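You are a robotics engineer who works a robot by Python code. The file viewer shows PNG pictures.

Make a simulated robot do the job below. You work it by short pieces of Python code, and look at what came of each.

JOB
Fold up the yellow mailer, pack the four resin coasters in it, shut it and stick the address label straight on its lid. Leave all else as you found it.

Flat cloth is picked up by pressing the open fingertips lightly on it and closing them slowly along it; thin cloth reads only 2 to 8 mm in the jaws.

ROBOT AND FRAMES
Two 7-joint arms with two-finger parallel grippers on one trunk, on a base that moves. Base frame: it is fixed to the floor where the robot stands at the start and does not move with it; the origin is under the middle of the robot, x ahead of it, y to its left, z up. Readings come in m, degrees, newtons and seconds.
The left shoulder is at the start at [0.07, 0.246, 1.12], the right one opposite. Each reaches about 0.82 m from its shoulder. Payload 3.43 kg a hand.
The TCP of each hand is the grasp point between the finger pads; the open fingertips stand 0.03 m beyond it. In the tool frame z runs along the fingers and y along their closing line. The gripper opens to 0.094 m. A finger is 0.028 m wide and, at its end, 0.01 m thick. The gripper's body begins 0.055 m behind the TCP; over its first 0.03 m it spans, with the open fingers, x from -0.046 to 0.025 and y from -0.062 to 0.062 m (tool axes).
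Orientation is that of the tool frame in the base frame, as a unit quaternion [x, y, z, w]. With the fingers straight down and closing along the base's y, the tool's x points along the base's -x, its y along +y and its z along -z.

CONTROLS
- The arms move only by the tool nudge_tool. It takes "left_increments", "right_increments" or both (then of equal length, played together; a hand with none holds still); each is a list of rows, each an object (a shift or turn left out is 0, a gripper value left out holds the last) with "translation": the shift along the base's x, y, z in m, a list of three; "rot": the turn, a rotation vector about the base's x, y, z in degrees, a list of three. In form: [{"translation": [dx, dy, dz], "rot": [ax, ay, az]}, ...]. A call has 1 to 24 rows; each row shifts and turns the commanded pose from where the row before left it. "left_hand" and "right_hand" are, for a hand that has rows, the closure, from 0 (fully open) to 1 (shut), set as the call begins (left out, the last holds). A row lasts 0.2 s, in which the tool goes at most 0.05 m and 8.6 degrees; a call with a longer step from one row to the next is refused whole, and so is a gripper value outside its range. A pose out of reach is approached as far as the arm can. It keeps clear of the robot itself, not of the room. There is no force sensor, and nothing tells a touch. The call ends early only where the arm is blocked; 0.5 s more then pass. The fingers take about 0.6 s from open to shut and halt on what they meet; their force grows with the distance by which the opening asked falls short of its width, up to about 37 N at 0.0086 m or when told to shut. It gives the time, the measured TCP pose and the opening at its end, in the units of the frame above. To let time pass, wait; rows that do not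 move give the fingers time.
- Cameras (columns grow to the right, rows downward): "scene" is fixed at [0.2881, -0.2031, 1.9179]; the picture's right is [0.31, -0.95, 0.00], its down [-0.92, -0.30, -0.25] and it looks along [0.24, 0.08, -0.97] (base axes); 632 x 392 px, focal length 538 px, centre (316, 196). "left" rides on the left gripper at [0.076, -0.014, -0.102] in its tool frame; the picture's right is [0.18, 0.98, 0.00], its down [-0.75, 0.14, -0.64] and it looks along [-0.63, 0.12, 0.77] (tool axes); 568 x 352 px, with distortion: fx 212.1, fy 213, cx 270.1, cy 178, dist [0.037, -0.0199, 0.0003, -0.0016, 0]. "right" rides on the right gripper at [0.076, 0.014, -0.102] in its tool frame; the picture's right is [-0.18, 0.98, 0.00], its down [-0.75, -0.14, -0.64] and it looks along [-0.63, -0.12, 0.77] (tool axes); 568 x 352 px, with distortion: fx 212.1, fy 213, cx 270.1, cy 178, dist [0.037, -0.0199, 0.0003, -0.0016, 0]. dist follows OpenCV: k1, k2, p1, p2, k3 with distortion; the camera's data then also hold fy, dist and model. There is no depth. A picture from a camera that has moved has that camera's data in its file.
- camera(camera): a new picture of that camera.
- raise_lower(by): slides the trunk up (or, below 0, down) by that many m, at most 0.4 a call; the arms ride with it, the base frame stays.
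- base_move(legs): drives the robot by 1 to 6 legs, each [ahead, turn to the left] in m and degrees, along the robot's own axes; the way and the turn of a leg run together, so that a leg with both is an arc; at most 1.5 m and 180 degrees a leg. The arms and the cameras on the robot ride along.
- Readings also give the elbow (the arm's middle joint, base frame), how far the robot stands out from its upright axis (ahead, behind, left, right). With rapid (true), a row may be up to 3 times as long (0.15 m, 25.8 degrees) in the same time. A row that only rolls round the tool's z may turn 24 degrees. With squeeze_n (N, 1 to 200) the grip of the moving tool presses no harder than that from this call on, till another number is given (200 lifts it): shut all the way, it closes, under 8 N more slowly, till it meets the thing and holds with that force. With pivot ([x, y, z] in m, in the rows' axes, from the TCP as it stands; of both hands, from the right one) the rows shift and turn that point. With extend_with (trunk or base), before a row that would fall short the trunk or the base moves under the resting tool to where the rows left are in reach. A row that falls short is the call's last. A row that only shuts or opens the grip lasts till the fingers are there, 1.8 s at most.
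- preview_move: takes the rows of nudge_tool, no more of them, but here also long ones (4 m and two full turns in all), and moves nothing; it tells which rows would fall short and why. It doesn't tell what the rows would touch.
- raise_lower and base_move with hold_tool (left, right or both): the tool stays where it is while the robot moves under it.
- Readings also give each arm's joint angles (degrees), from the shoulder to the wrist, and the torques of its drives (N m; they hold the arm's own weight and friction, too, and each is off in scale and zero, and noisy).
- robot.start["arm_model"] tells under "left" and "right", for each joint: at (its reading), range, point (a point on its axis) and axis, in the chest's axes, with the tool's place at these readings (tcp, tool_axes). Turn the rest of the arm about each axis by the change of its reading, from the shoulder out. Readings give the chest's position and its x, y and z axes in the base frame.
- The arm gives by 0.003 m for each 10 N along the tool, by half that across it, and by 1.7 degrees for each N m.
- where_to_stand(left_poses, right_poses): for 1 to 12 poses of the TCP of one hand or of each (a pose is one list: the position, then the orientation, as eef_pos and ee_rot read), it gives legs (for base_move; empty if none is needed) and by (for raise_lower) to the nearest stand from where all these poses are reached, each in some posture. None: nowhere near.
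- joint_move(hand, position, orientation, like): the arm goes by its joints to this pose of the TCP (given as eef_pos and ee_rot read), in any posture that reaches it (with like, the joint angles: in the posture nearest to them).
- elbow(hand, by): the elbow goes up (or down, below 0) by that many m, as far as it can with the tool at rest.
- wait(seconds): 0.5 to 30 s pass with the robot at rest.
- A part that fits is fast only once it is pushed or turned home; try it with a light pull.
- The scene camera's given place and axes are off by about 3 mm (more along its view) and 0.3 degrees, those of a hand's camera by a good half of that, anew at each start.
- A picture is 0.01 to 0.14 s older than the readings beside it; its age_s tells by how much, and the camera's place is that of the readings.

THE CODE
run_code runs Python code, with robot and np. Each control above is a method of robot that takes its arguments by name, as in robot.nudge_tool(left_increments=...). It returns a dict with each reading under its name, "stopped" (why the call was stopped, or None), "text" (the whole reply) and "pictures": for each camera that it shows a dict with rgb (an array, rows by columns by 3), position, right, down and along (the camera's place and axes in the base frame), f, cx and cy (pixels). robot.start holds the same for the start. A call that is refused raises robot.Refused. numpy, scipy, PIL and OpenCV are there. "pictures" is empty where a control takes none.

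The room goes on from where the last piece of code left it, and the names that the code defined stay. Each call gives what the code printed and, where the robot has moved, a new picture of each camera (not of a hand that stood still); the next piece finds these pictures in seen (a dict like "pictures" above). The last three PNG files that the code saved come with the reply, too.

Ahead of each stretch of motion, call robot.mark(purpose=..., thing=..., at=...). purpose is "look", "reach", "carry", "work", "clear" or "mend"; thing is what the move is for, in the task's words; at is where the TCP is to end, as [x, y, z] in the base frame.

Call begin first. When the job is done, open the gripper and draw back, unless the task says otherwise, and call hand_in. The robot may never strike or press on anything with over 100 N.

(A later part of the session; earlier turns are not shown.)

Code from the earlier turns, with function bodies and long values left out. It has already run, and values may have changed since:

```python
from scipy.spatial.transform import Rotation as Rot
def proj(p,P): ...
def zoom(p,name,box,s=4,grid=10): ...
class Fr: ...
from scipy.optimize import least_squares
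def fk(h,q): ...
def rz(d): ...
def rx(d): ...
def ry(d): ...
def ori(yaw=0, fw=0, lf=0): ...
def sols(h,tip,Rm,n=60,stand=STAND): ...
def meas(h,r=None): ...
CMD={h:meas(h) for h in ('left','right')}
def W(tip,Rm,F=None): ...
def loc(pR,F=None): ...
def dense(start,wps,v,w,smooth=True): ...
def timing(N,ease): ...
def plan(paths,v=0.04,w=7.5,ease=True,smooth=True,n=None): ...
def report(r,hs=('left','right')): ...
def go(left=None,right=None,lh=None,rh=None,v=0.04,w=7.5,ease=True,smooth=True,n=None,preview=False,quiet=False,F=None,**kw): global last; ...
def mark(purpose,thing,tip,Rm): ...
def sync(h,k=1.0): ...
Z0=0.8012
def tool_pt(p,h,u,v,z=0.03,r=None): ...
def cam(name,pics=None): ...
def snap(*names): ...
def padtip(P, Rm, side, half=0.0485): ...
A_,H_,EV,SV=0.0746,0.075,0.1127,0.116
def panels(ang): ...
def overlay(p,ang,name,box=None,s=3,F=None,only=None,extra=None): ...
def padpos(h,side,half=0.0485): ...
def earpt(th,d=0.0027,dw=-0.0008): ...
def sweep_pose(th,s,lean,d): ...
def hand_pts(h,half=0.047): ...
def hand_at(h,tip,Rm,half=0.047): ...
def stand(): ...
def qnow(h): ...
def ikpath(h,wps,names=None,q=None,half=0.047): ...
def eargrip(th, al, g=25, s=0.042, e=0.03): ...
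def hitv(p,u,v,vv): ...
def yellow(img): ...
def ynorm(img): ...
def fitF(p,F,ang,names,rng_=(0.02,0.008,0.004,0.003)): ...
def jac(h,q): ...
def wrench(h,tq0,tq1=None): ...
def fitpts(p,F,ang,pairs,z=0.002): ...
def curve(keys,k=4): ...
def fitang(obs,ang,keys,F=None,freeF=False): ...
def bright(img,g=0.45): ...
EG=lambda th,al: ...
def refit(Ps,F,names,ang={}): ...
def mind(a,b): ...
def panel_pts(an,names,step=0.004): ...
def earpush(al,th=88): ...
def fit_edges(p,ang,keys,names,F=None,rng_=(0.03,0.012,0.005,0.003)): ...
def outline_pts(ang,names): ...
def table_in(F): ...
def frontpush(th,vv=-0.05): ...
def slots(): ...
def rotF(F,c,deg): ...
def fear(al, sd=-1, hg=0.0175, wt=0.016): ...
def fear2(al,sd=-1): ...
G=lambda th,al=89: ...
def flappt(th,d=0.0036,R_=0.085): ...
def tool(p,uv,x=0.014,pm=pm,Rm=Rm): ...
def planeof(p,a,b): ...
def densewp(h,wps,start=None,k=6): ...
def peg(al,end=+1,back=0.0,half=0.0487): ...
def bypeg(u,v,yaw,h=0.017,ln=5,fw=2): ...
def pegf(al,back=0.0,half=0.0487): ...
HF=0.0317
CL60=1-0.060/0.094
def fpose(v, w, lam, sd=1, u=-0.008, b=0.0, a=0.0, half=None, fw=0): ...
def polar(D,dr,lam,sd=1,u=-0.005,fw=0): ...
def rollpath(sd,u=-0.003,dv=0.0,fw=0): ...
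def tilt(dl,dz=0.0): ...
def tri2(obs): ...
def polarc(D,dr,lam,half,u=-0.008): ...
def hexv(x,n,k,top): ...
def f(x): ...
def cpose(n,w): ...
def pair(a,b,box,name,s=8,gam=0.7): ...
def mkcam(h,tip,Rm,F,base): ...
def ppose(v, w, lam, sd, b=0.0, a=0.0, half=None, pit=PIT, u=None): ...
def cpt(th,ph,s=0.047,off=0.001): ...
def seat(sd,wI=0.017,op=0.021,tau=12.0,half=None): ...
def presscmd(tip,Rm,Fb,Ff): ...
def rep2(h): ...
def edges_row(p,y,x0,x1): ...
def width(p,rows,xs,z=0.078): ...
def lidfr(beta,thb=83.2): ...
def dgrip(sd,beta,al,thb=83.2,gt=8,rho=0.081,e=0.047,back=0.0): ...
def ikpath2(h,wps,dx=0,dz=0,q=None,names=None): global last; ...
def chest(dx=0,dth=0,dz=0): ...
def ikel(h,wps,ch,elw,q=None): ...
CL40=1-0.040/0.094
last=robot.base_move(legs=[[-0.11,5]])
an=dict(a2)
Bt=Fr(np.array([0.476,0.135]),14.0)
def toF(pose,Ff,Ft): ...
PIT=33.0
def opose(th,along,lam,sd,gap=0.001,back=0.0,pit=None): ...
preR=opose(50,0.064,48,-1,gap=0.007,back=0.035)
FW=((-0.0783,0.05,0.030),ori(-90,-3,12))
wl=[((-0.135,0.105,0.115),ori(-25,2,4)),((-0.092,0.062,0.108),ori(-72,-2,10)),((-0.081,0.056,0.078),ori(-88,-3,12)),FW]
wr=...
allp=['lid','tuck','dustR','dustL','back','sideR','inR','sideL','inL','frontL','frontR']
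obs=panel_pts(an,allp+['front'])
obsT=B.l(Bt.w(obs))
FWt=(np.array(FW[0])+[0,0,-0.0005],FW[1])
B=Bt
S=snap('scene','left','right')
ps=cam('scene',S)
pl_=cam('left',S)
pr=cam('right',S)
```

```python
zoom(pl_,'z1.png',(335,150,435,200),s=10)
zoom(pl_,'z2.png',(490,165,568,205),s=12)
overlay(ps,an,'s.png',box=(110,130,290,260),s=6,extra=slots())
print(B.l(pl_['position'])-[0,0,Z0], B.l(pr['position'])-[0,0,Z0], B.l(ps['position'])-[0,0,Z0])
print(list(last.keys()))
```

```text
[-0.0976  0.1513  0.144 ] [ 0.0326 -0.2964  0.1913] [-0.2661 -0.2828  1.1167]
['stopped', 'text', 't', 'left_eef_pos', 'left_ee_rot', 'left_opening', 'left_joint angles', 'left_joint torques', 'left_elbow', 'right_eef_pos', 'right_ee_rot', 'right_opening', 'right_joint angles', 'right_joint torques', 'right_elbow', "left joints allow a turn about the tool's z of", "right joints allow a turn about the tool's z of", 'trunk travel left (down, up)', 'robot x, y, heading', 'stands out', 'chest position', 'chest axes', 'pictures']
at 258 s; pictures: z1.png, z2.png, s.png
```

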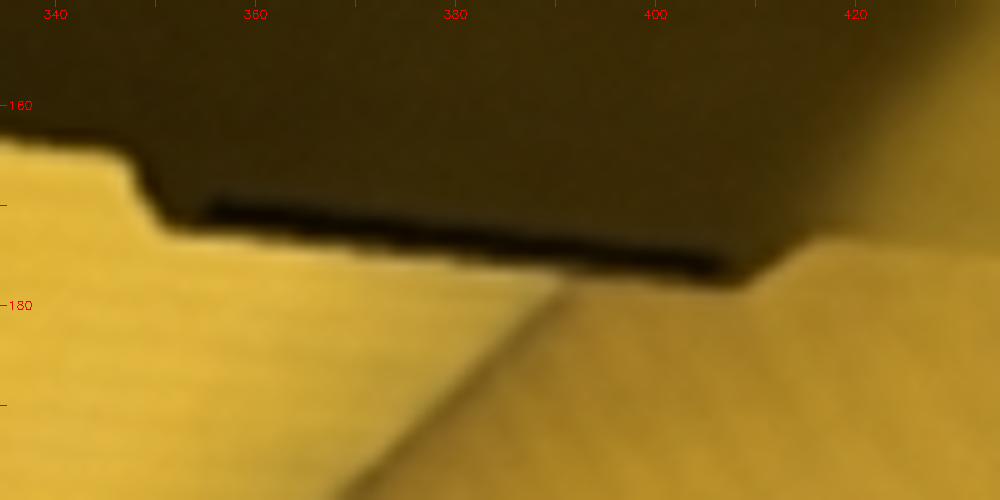

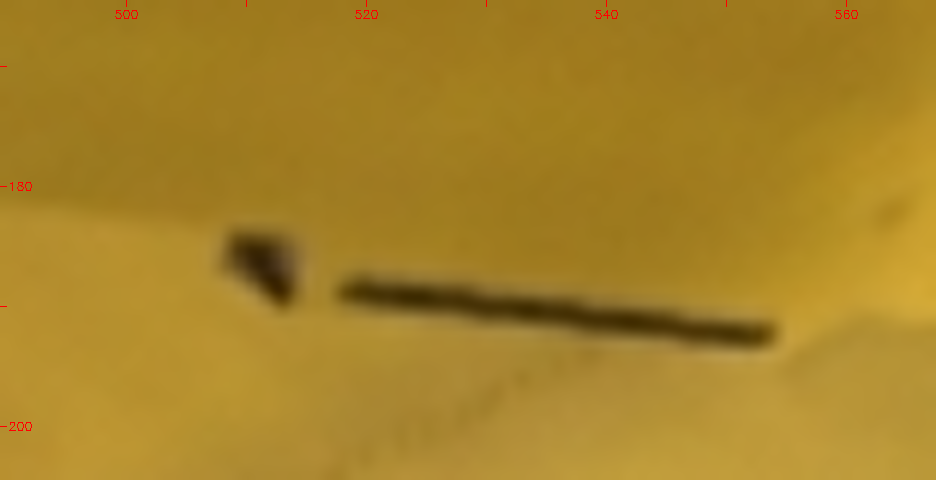

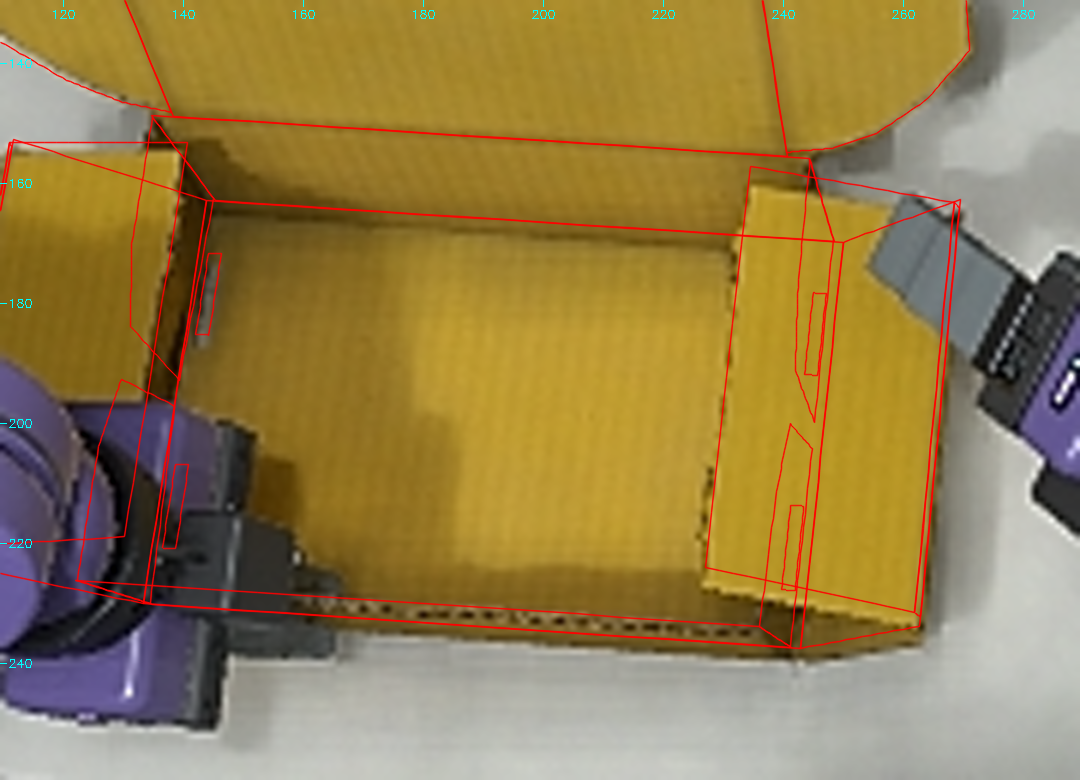

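```python
obs=[(ps,'inR',2,(234.5,160.3)),(ps,'inR',1,(226.7,227.2)),(ps,'inR',0,(262.5,233.2)),(ps,'inL',2,(139.3,154.8)),
     (ps,'lid',1,(233.75,106.25)),(ps,'dustR',5,(270.25,120.25)),(ps,'base',0,(242.6,239.0)),
     (pl_,'inL',1,(311.5,159.0)),(pr,'inR',2,(224.0,129.0)),(pr,'inR',3,(295.0,107.5))]
an2,B2=fitang(obs,an,['sideR','inR','sideL','inL','back','lid'],freeF=True)
overlay(ps,an2,'s.png',box=(110,130,290,260),s=6,extra=slots(),F=B2)
overlay(pl_,an2,'l.png',s=2,F=B2,only=['front','frontL','frontR','inL','base','sideL'])
overlay(pr,an2,'r.png',box=(140,60,400,230),s=4,F=B2,only=['back','backR','inR','stripR','sideR','dustR'])
```

```text
{'sideR': 48.3, 'inR': 104.9, 'sideL': 48.8, 'inL': 110.2, 'back': 83.7, 'lid': -13.7} res [ 1.1 -0.4  1.1 -0.5  0.5  0.8  0.2 -0.7 -0.3 -0.2 -0.2  0.1 -0.2  0.4 -0.  -0.   0.7 -0.2 -1.4  0.5] (array([-0.0035,  0.0003,  0.    ]), np.float64(13.720521321041064))
at 258 s; pictures: s.png, l.png, r.png
```

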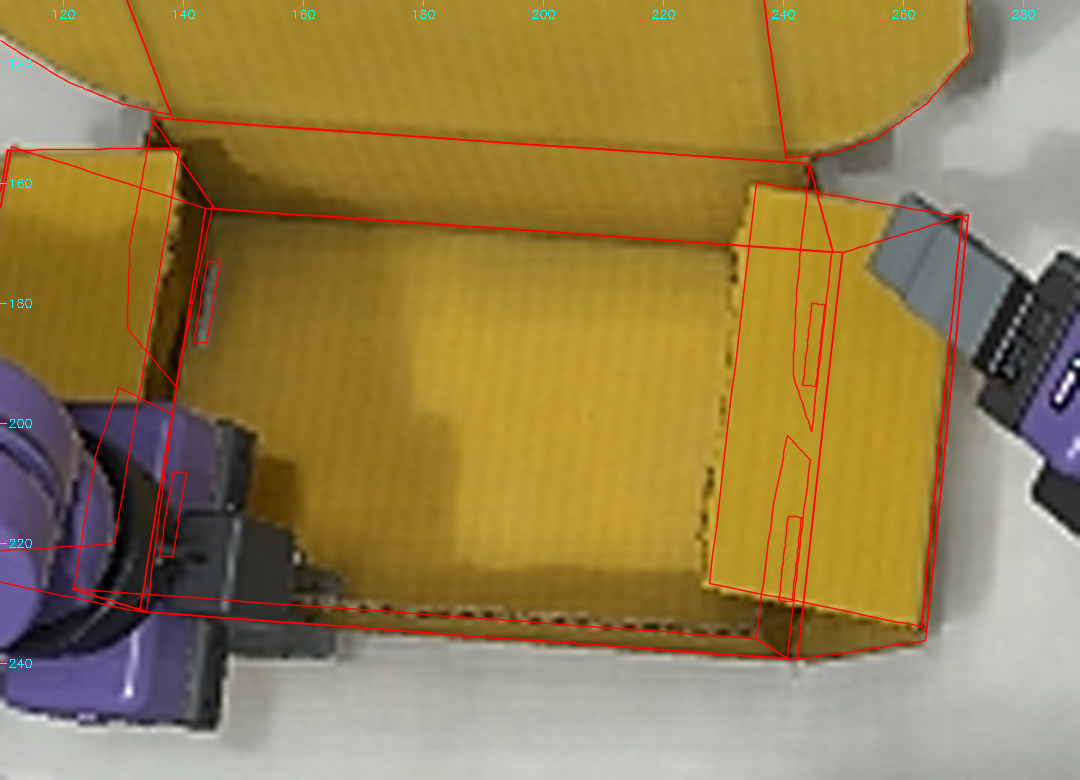

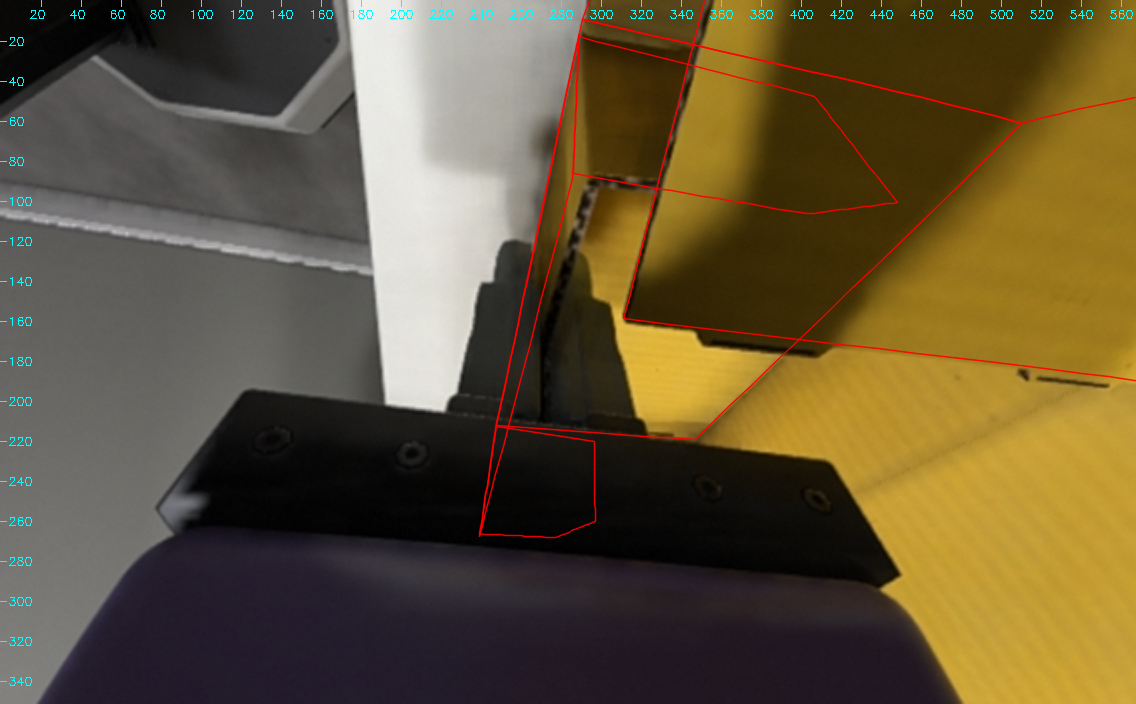

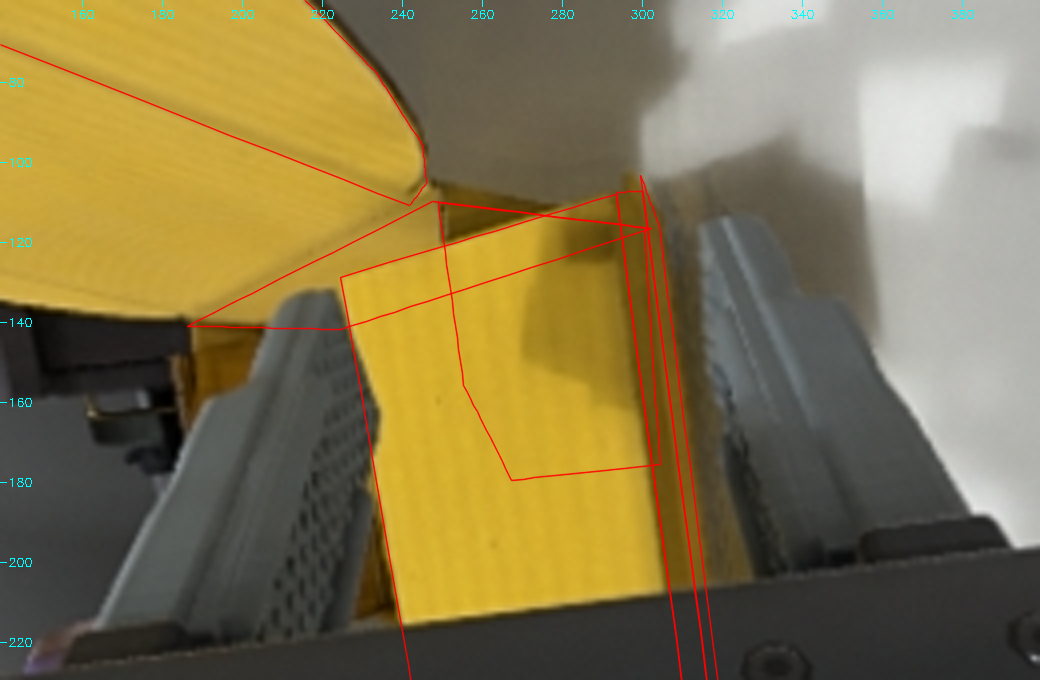

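```python
B=B2; an=an2; an['front']=87.5
def ppose(v,w,lam,sd,b=0.0,a=0.0,half=None,pit=None,u=None):
    half=HF if half is None else half; u=-sd*0.042 if u is None else u; pit=PIT if pit is None else pit
    Rm=rx(-sd*lam)@ry(sd*pit)@ori(0 if sd>0 else 180); l=np.radians(lam)
    out=np.array([0,sd*np.cos(l),-np.sin(l)]); up=np.array([0,sd*np.sin(l),np.cos(l)])
    return np.array([u,sd*v,w])+(half+b)*out+(0.014*np.sin(np.radians(pit))-a)*up,Rm
def bpose(sd,tau,yoff,dz=0.0,pit=None,P=(0.113,0.078)):
    # block edge dz above the strip's top; the strip's middle lies yoff outward of the hand's middle plane
    pit=PIT if pit is None else pit
    Rm=rx(sd*tau)@ry(sd*pit)@ori(0 if sd>0 else 180); l=np.radians(-tau)
    out=np.array([0,sd*np.cos(l),-np.sin(l)]); up=np.array([0,sd*np.sin(l),np.cos(l)])
    h=0.090*np.cos(np.radians(pit))-0.046*np.sin(np.radians(pit))
    return np.array([-sd*0.042,sd*P[0],P[1]+dz])-yoff*out-h*up,Rm
print(PIT,HF,CL60,CL40)
sd=-1
wp=[opose(*a,sd) for a in [(50,0.064,48),(62,0.064,44),(74,0.062,36),(84,0.059,27),(90,0.056,20)]]+[ppose(0.059,0.0585,16,sd),ppose(0.0585,0.040,10,sd),ppose(0.064,0.028,1,sd),bpose(sd,14,0.0232,0.005)]
for t,Rm in wp: print((t*1000).round(1), 'block',((t+Rm@np.array([-0.046,0,-0.09]))*1000).round(1))
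print('seat',seat(sd,0.018,tau=13.3)[0]*1000, bpose(sd,13.3,0.004)[0]*1000)
ikpath('right',wp,half=0.030)
Lh=hand_at('left',*loc(CMD['left']),0.004)
print([round(mind(Lh,hand_at('right',t,Rm,0.030)),3) for t,Rm in wp])
lidp=panel_pts(an,['lid','dustR','back','tuck']); frp=panel_pts(an,['front'])
print('lid',[round(mind(lidp,hand_at('right',t,Rm,0.030)),3) for t,Rm in wp])
print('front',[round(mind(frp,hand_at('right',t,Rm,0.030)),3) for t,Rm in wp])
print(loc(CMD['right'])[0]*1000)
```

```text
33.0 0.0317 0.36170212765957455 0.574468085106383
[  42.  -143.1   77.4] block [ -45.6 -180.6  111.1]
[  42.  -130.3   84.1] block [ -45.6 -165.3  120.3]
[  42.  -113.8   84.8] block [ -45.6 -143.5  125.6]
[ 42.  -99.4  80.7] block [ -45.6 -122.3  125.6]
[ 42.  -90.8  75. ] block [ -45.6 -108.1  122.4]
[ 42.  -91.6  57.1] block [ -45.6 -105.5  105.6]
[ 42. -91.  42.] block [-45.6 -99.8  91.7]
[ 42.  -95.8  35.1] block [-45.6 -96.7  85.5]
[  42.  -102.7   28.5] block [-45.6 -90.5  77.4]
seat [  42.     -119.1187   28.227 ] [  42.     -120.708    28.0054]
0 [ 63.  67.  99. 118.  58.  29.  66.] err 0.0 elbow [-0.3  -0.52  0.26] wrist [-0.078 -0.28   0.201] low [ 0.03  -0.164  0.043]
1 [ 66.  64.  99. 119.  51.  37.  69.] err 0.0 elbow [-0.29 -0.52  0.26] wrist [-0.078 -0.258  0.217] low [ 0.03  -0.154  0.051]
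2 [ 70.  59.  97. 119.  42.  49.  70.] err 0.0 elbow [-0.26 -0.5   0.26] wrist [-0.078 -0.222  0.234] low [ 0.03  -0.142  0.055]
3 [ 75.  52.  93. 118.  35.  62.  69.] err 0.0 elbow [-0.23 -0.48  0.27] wrist [-0.078 -0.183  0.245] low [ 0.03  -0.132  0.056]
4 [ 79.  47.  89. 116.  31.  70.  67.] err 0.0 elbow [-0.21 -0.46  0.28] wrist [-0.078 -0.154  0.248] low [ 0.03  -0.126  0.054]
5 [ 80.  45.  87. 114.  28.  73.  66.] err 0.0 elbow [-0.21 -0.45  0.28] wrist [-0.078 -0.142  0.234] low [ 0.03  -0.128  0.039]
6 [ 81.  41.  83. 112.  25.  78.  65.] err 0.0 elbow [-0.19 -0.43  0.28] wrist [-0.078 -0.123  0.224] low [ 0.03  -0.129  0.028]
7 [ 85.  35.  79. 110.  23.  86.  62.] err 0.0 elbow [-0.18 -0.41  0.29] wrist [-0.078 -0.099  0.22 ] low [ 0.03  -0.136  0.027]
8 [ 91.  26.  71. 104.  21.  97.  56.] err 0.0 elbow [-0.16 -0.37  0.32] wrist [-0.078 -0.058  0.207] low [ 0.03  -0.066  0.011]
[np.float64(0.143), np.float64(0.129), np.float64(0.111), np.float64(0.091), np.float64(0.072), np.float64(0.067), np.float64(0.064), np.float64(0.058), np.float64(0.031)]
lid [np.float64(0.037), np.float64(0.039), np.float64(0.038), np.float64(0.033), np.float64(0.03), np.float64(0.029), np.float64(0.027), np.float64(0.025), np.float64(0.024)]
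front [np.float64(0.079), np.float64(0.074), np.float64(0.065), np.float64(0.058), np.float64(0.053), np.float64(0.043), np.float64(0.036), np.float64(0.032), np.float64(0.02)]
[  46.3666 -173.8509   96.9639]
at 258 s; pictures: none, as the robot has not moved
```

```python
wp[0]=opose(48,0.064,48,sd)
mark('mend','right side wall of the yellow mailer',*wp[-1])
r=go(right=wp,v=0.012,w=4.0)
rep2('right')
S=snap('right','scene'); pr=cam('right',S); ps=cam('scene',S)
an.update(sideR=90,inR=145)
overlay(pr,an,'r.png',box=(140,60,400,230),s=4,only=['none'])
overlay(pr,an,'r2.png',box=(140,60,400,230),s=4,only=['back','backR','inR','stripR','sideR','base'],extra=slots())
print(set(r.keys())-set(['stopped','text','t','pictures'])-{k for k in r if k.startswith(('left','right','chest'))})
```

```text
right tip [  39.2 -102.3   32.4] meas-cmd [-2.8  0.4  4. ] rot [ 0.3 -0.3  0.2] open 0.0599 q [ 91.  26.  72. 105.  21.  99.  54.] tq [13.39, 0.82, 6.26, -0.97, -0.39, 0.27, -0.03]
force [-11.  -2.  13.] moment [ 0.18 -0.16  0.15] block edge [-48.7 -90.7  81. ]
{'robot x, y, heading', 'stands out', 'trunk travel left (down, up)'}
at 262 s; pictures: scene, right, r.png, r2.png
```

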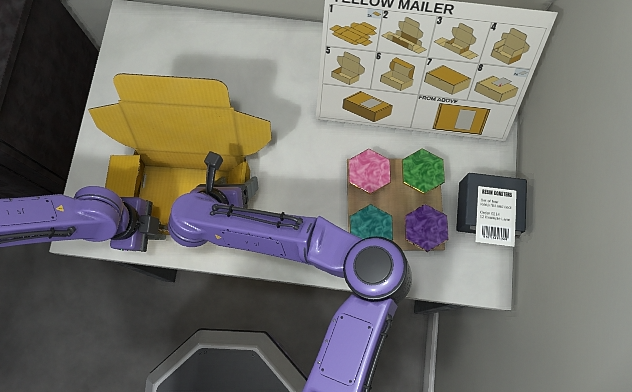

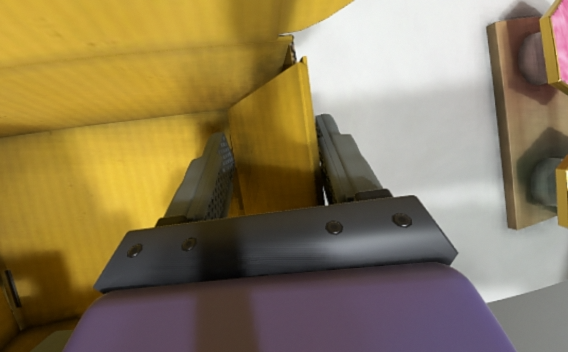

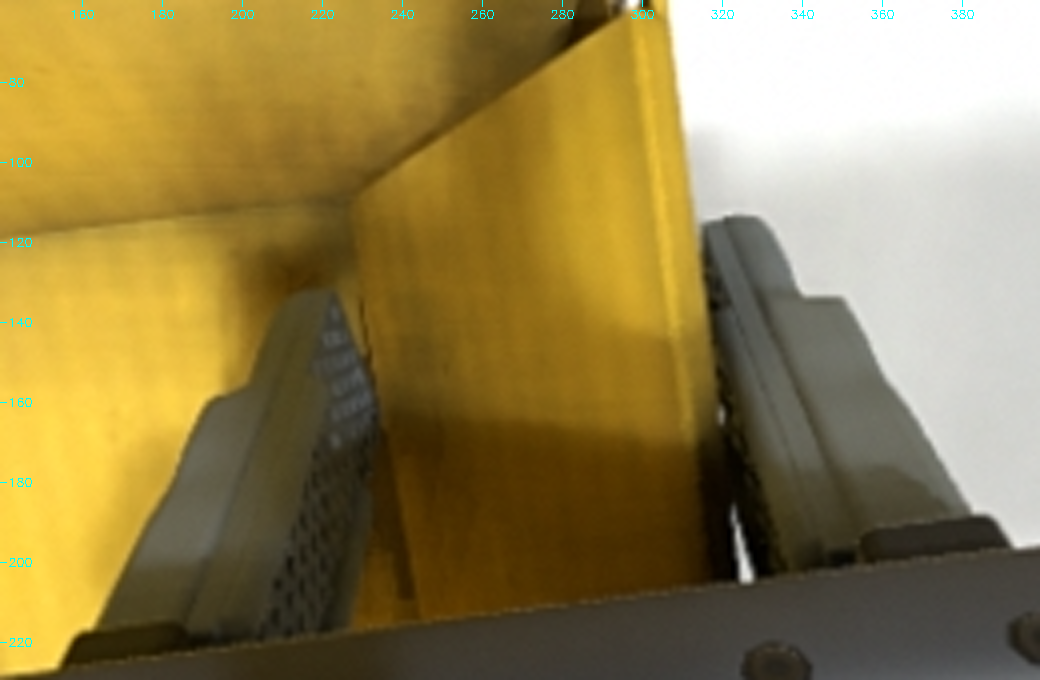

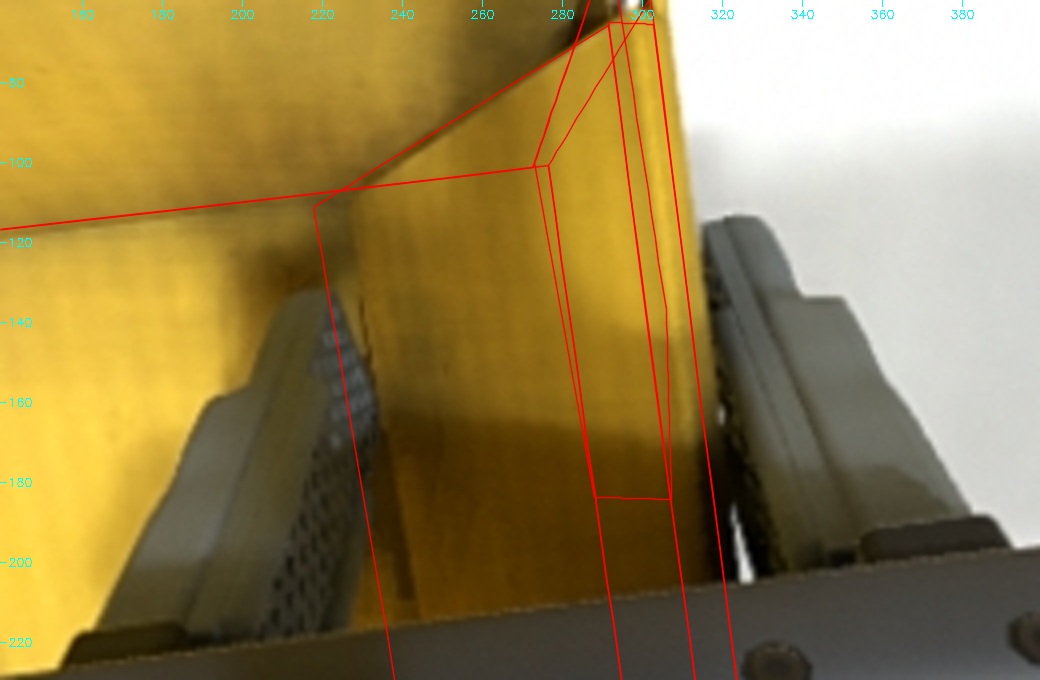

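```python
tgt=bpose(sd,14,0.0232,0.0)
c=presscmd(*tgt,28,0)
mark('work','right side wall of the yellow mailer',*tgt)
r=go(right=[c],n=6,ease=True)
rep2('right')
p0=pr
S=snap('right'); pr=cam('right',S)
pair(p0,pr,(215,45,335,215),'r.png',s=5)
width(p0,[80,110,135],(285,325)); width(pr,[80,110,135],(285,325))
print((tgt[0]*1000).round(1))
```

```text
right tip [  44.4 -102.8   22.3] meas-cmd [-0.9  0.7  4.8] rot [-0.1  0.4  0.2] open 0.0605 q [ 90.  26.  70. 105.  17.  98.  57.] tq [10.48, 0.1, 5.43, 0.88, 0.22, -0.01, 0.16]
force [ 4.  2. 21.] moment [-0.07  0.24  0.14] block edge [-45.7 -90.6  66.5]
  row 80 [298.6 308.6] [-112.5, -117.5]
  row 110 [303.  312.7] [-112.7, -117.7]
  row 135 [306.3 316.2 322.5] [-112.8, -118.0, -121.2]
  row 80 [313.1] [-116.9]
  row 110 [317.4] [-116.9]
  row 135 [321.1 323.2] [-117.0, -118.0]
[  42.  -102.7   23.5]
at 264 s; pictures: scene, right, r.png
```

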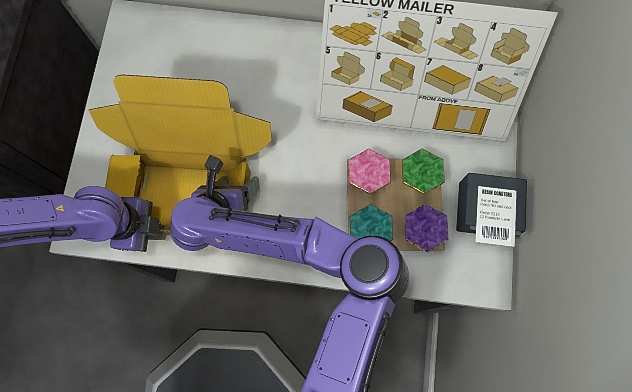

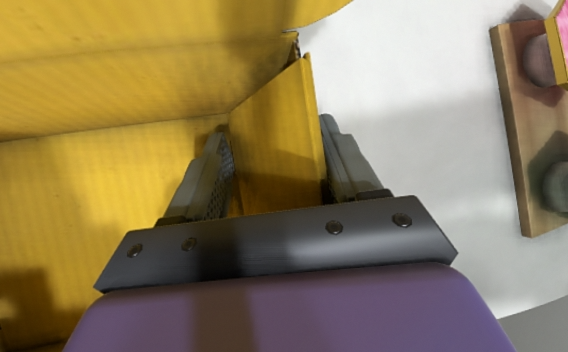

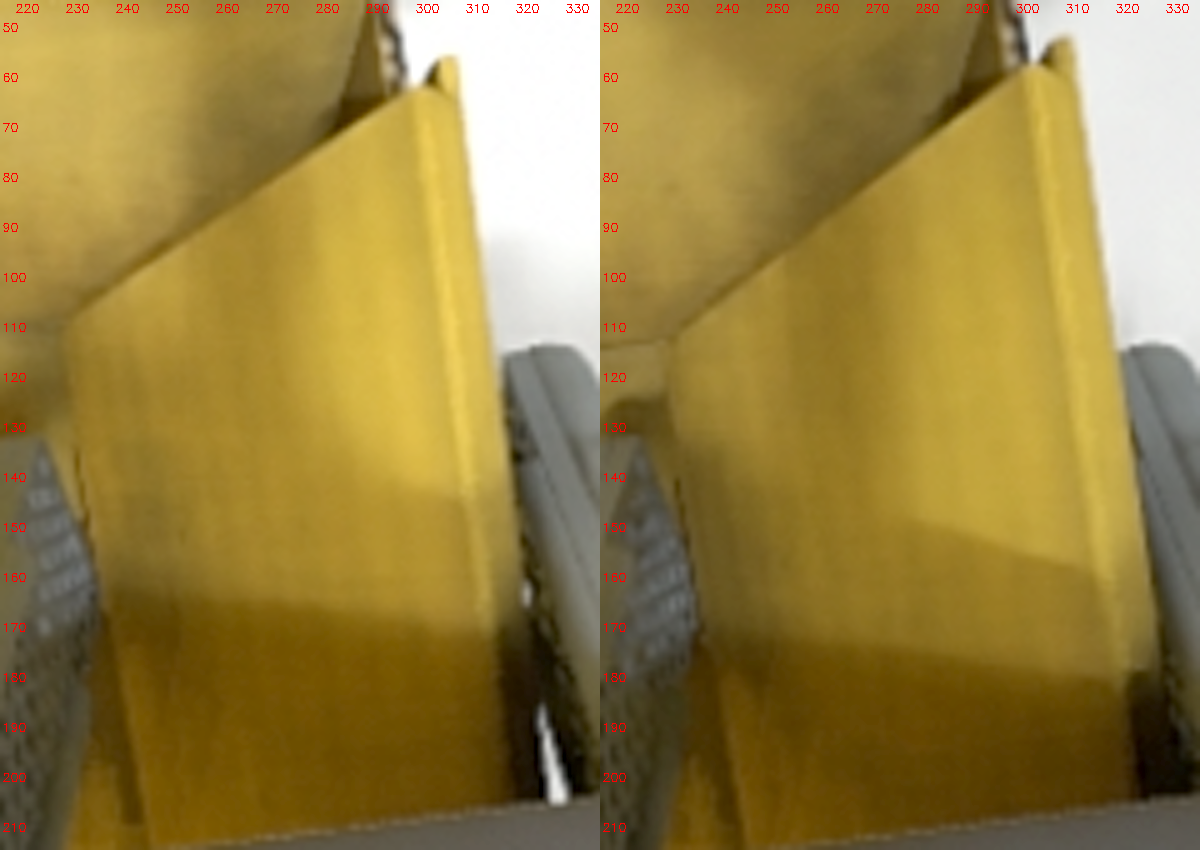

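```python
S=snap('scene','left'); ps=cam('scene',S); pl_=cam('left',S)
t,Rm=loc(meas('left'))
def toolquad(t,Rm,pts): return np.array([t+Rm@np.array(p) for p in pts])
ex={'blk':toolquad(t,Rm,[(-0.046,-0.017,-0.09),(-0.046,0.017,-0.09),(-0.046,0.017,-0.115),(-0.046,-0.017,-0.115)])}
overlay(ps,an,'s.png',box=(110,180,190,255),s=12,only=['blk'],extra=ex)
```

```text
at 264 s; pictures: s.png
```

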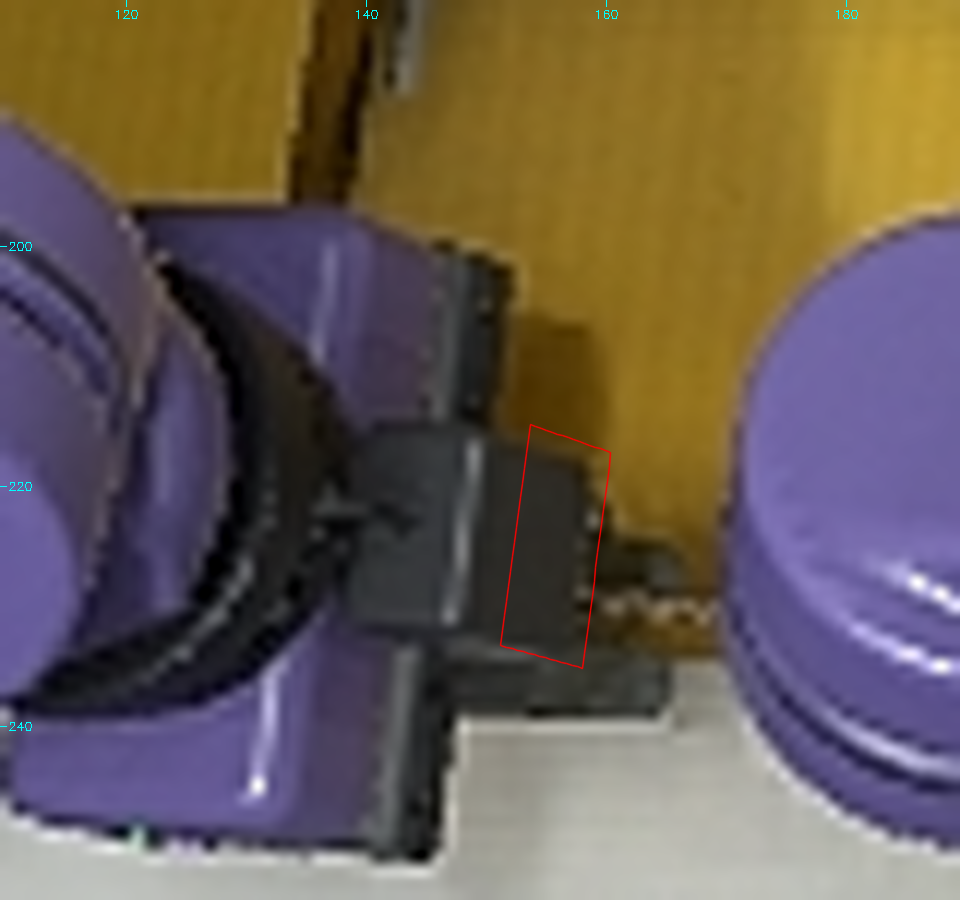

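```python
a1=bpose(sd,14,0.0225,0.008); a2=bpose(sd,13.6,0.012,0.008); a3=bpose(sd,13.3,0.0045,0.007)
mark('mend','right side wall of the yellow mailer',*a3)
r=go(right=[a1,a2],n=5,quiet=True)
r=go(right=[a3],n=5,rh=1.0,squeeze_n=12)
rep2('right')
p0=pr
S=snap('right'); pr=cam('right',S)
overlay(pr,an,'r.png',box=(200,30,340,220),s=5,only=['none'])
width(pr,[70,90,110],(255,315))
```

```text
right tip [  40.7 -117.8   36.5] meas-cmd [-1.3  2.4  1.7] rot [0.1 0.2 0.4] open 0.0392 q [ 92.  30.  72. 108.  21.  98.  54.] tq [15.97, 2.64, 7.62, -1.73, -1.08, 0.82, 0.04]
force [-4. 14.  5.] moment [0.05 0.12 0.25] block edge [ -46.8 -106.9   85.9]
  row 70 [279.3 282.3 284.8] [-121.5, -123.0, -124.3]
  row 90 [281.7 297.1] [-121.3, -129.3]
  row 110 [283.3 298.3] [-120.7, -128.6]
at 267 s; pictures: scene, right, r.png
```

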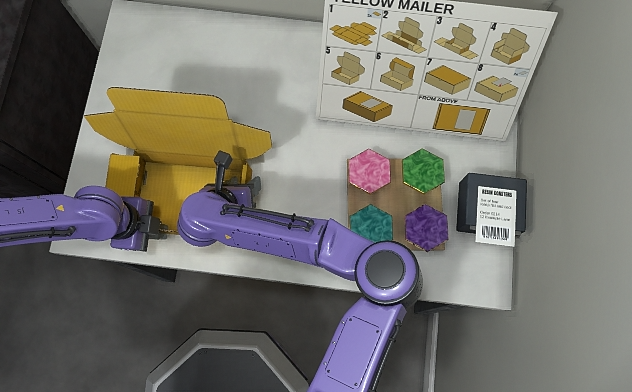

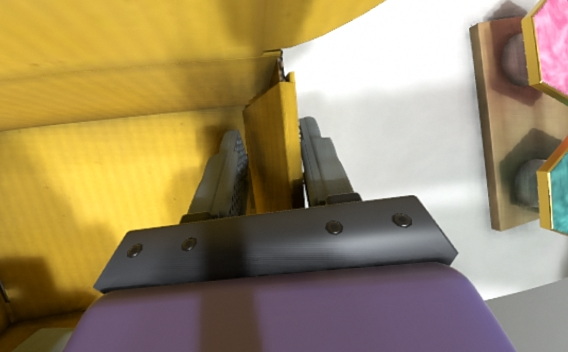

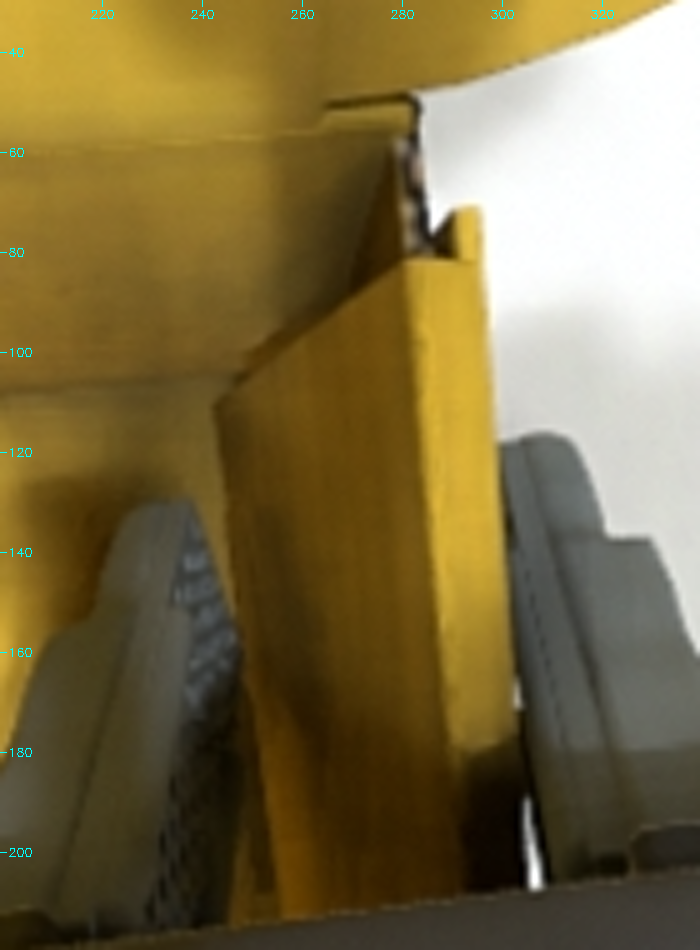

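```python
S=snap('right','scene','left'); pr=cam('right',S); ps=cam('scene',S); pl_=cam('left',S)
a=dict(an); a.update(back=90,sideR=85,inR=165)
overlay(pr,a,'r.png',box=(0,0,400,230),s=3,only=['back','backR','inR','stripR','sideR','base','lid','dustR'],extra=slots())
overlay(ps,a,'s.png',box=(80,70,290,260),s=5,extra=slots())
overlay(pl_,a,'l.png',s=2,only=['front','frontL','frontR','inL','base','sideL'])
r=robot.camera(camera='right'); print({k:v for k,v in r.items() if 'opening' in k or k=='t'})
```

```text
{}
at 267 s; pictures: r.png, s.png, l.png
```

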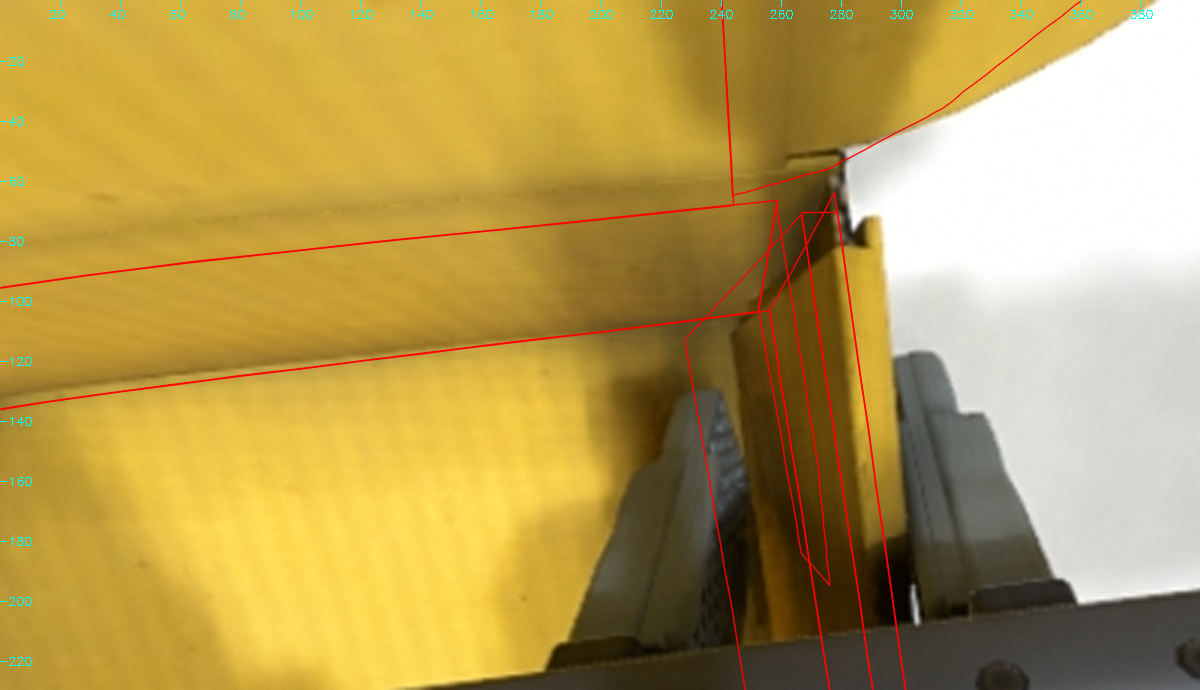

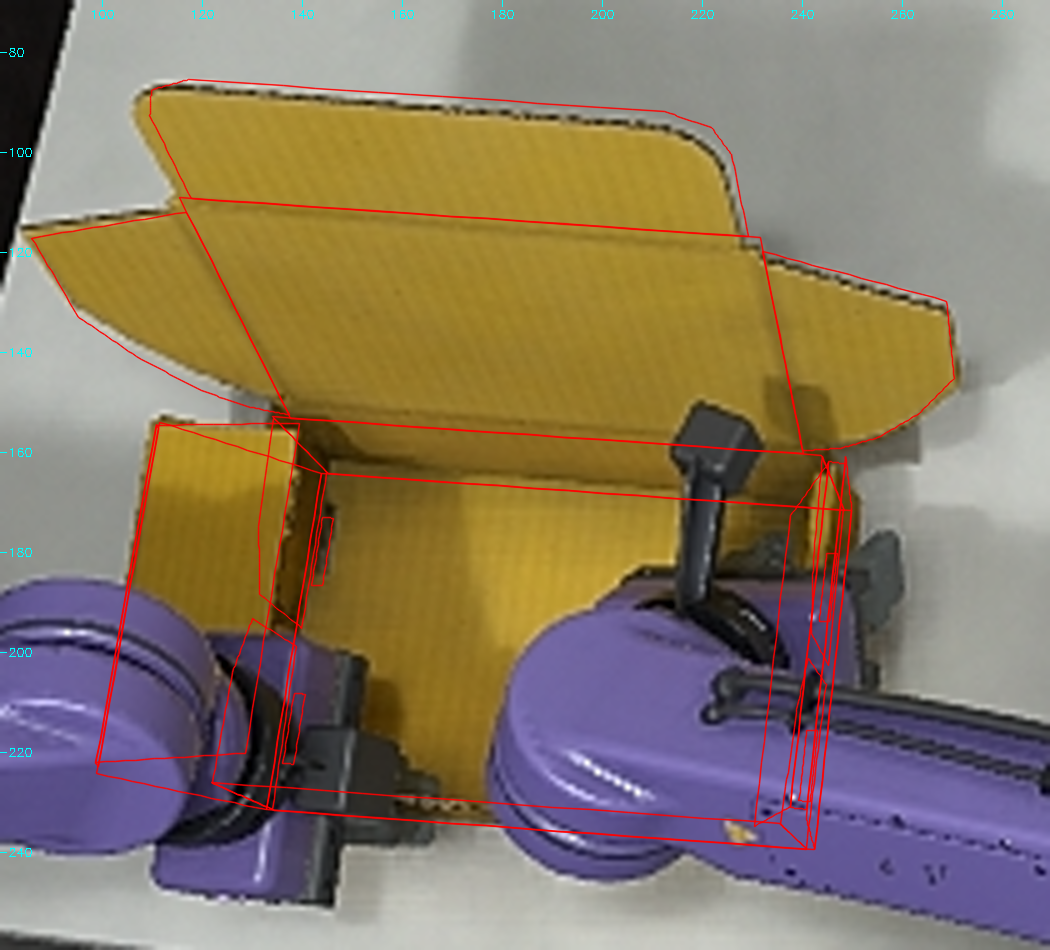

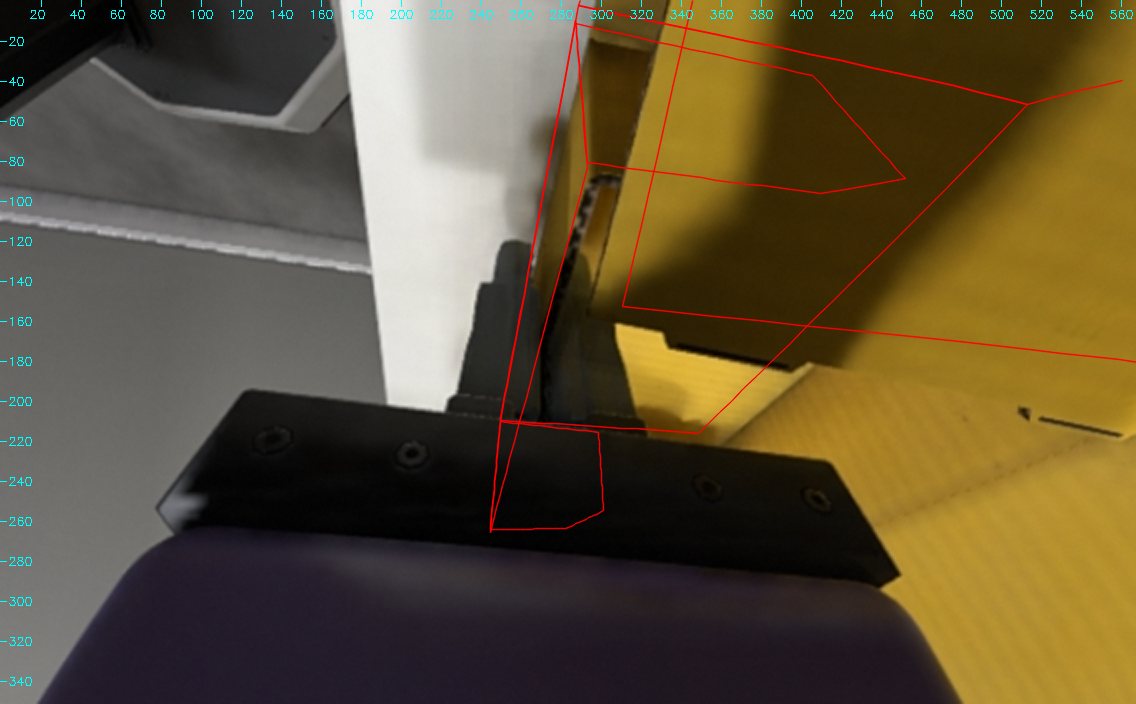

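```python
def fit6(obs,ang,keys=()):
    def mk(x):
        a=dict(ang); a.update(dict(zip(keys,x[6:]))); return a,Rot.from_rotvec(np.radians(x[3:6])).as_matrix(),x[:3]*0.001
    def f(x):
        a,Rr,t=mk(x); pl=panels(a)
        return np.concatenate([proj(p,B.w(Rr@pl[n][i]+t)+[0,0,Z0])[0]-uv for p,n,i,uv in obs])
    s=least_squares(f,[0]*6+[float(ang[k]) for k in keys]); print(s.x.round(1),'res',s.fun.round(1)); return mk(s.x)
obs=[(pl_,'inL',1,(293,157.5)),(ps,'lid',2,(116,109.5)),(ps,'lid',1,(231,119)),(ps,'dustL',5,(84.5,115)),(ps,'dustR',5,(269.5,131)),
     (pr,'back',1,(280,57)),(pr,'lid',0,(262,58)),(ps,'inL',2,(139,154)),(ps,'inL',3,(111,153)),(pr,'sideR',2,(291,72))]
a=dict(an); a['sideR']=90
a,Rr,t=fit6(obs,a,('back','sideR'))
print([((Rr@p+t)*1000).round(1) for p in panels(a)['base']])
print([((Rr@p+t)*1000).round(1) for p in panels(a)['sideR']])
```

```text
[ 1.7 -5.6 10.9 -0.7 -7.1 -1.6 85.6 89.6] res [-0.2 -0.3 -2.1 -1.7  1.  -0.5 -0.1 -0.3  0.8  0.7  0.1  0.2  0.3  0.6  0.1  1.  -0.3  0.  -0.1 -1. ]
[array([ -75.6, -119.6,    3.9]), array([  72.4, -123.5,   22.5]), array([ 78.8, 108.4,  19.9]), array([-69.2, 112.3,   1.4])]
[array([ -75.6, -119.6,    3.9]), array([ -85. , -119.1,   79.1]), array([  63. , -123. ,   97.6]), array([  72.4, -123.5,   22.5])]
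at 267 s; pictures: none, as the robot has not moved
```

```python
report(last); rep2('left'); rep2('right')
zoom(pr,'r.png',(200,90,300,225),s=8)
```

```text
left tip [-75.2  46.3  31.6] meas-cmd [-0.2 -3.   2.1] rot [-0.9 -0.7 -0.9] open 0.007 q [126.  23.  40. 115. -54. -42. -16.] tq [11.3, 0.46, 2.81, -2.19, 0.27, -1.26, 0.38]
right tip [  40.7 -117.8   36.5] meas-cmd [-1.3  2.4  1.7] rot [0.1 0.2 0.4] open 0.0392 q [ 92.  30.  72. 108.  21.  98.  54.] tq [15.97, 2.64, 7.62, -1.73, -1.08, 0.82, 0.04]
force [ -3. -18.   9.] moment [-0.55 -0.39 -0.52] block edge [-81.7  21.6 129.4]
force [-4. 14.  5.] moment [0.05 0.12 0.25] block edge [ -46.8 -106.9   85.9]
at 267 s; pictures: r.png
```

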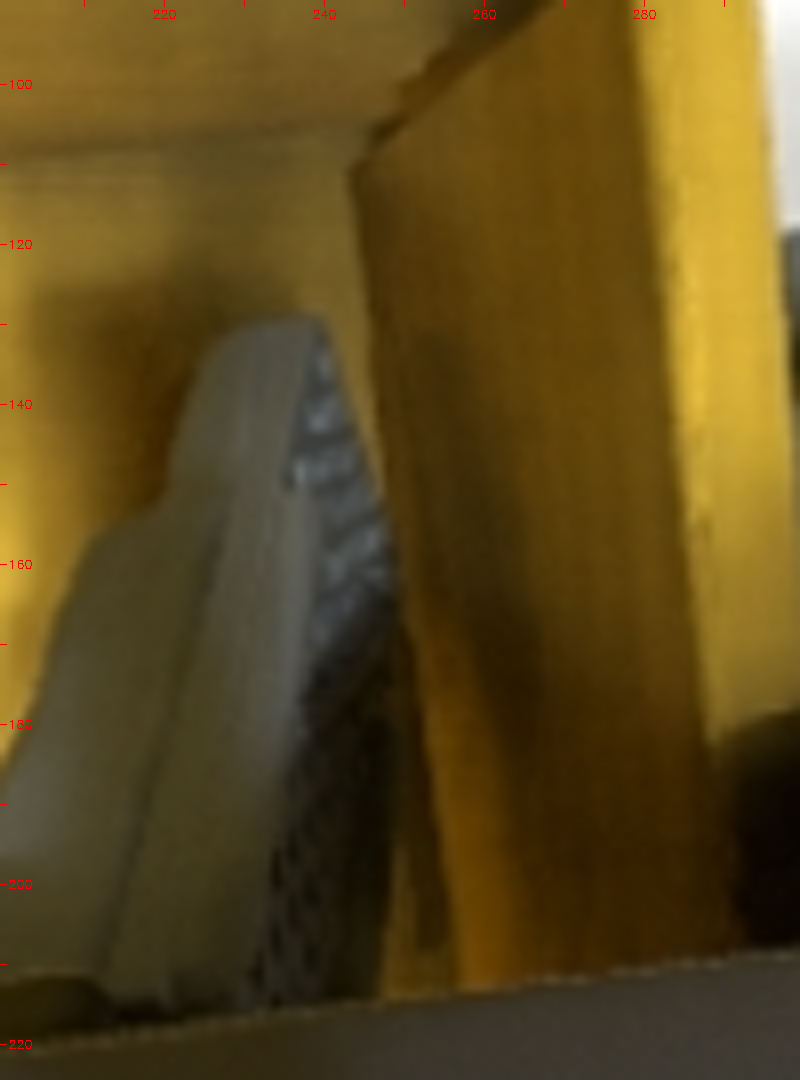

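```python
tgt=bpose(sd,13.3,0.0045,0.001,P=(0.1145,0.078))
c=presscmd(*tgt,22,0)
mark('mend','right side wall of the yellow mailer',*tgt)
r=go(right=[c],n=7,rh=1-50/94)
rep2('right'); rep2('left')
S=snap('right','scene','left'); pr=cam('right',S); ps=cam('scene',S); pl_=cam('left',S)
a=dict(an); a.update(sideR=90,inR=165)
overlay(pr,a,'r.png',box=(0,0,400,230),s=3,only=['back','backR','inR','stripR','sideR','base','lid','dustR'],extra=slots())
overlay(ps,a,'s.png',box=(80,70,290,260),s=5,extra=slots())
overlay(pr,an,'r2.png',box=(200,30,340,220),s=5,only=['none'])
width(pr,[80,100,120],(255,315))
```

```text
right tip [  41.5 -121.5   31.2] meas-cmd [-3.   0.8  7. ] rot [-0.   1.2 -0.1] open 0.05 q [ 91.  30.  71. 108.  19.  97.  56.] tq [9.73, 0.18, 4.45, -0.3, 0.04, 0.17, 0.12]
force [-3.  1. 29.] moment [-0.02  0.68 -0.08] block edge [ -47.3 -109.5   77.9]
force [-11. -13.   8.] moment [ 0.08 -0.3  -0.28] block edge [-82.6  21.1 128.9]
  row 80 [261.  276.9] [-113.4, -121.1]
  row 100 [264.  279.9] [-113.4, -121.0]
  row 120 [267.2 282.4 288.6 299.4 306.5 308.4] [-113.4, -120.8, -123.8, -129.2, -132.8, -133.8]
at 270 s; pictures: scene, right, r.png, s.png, r2.png
```

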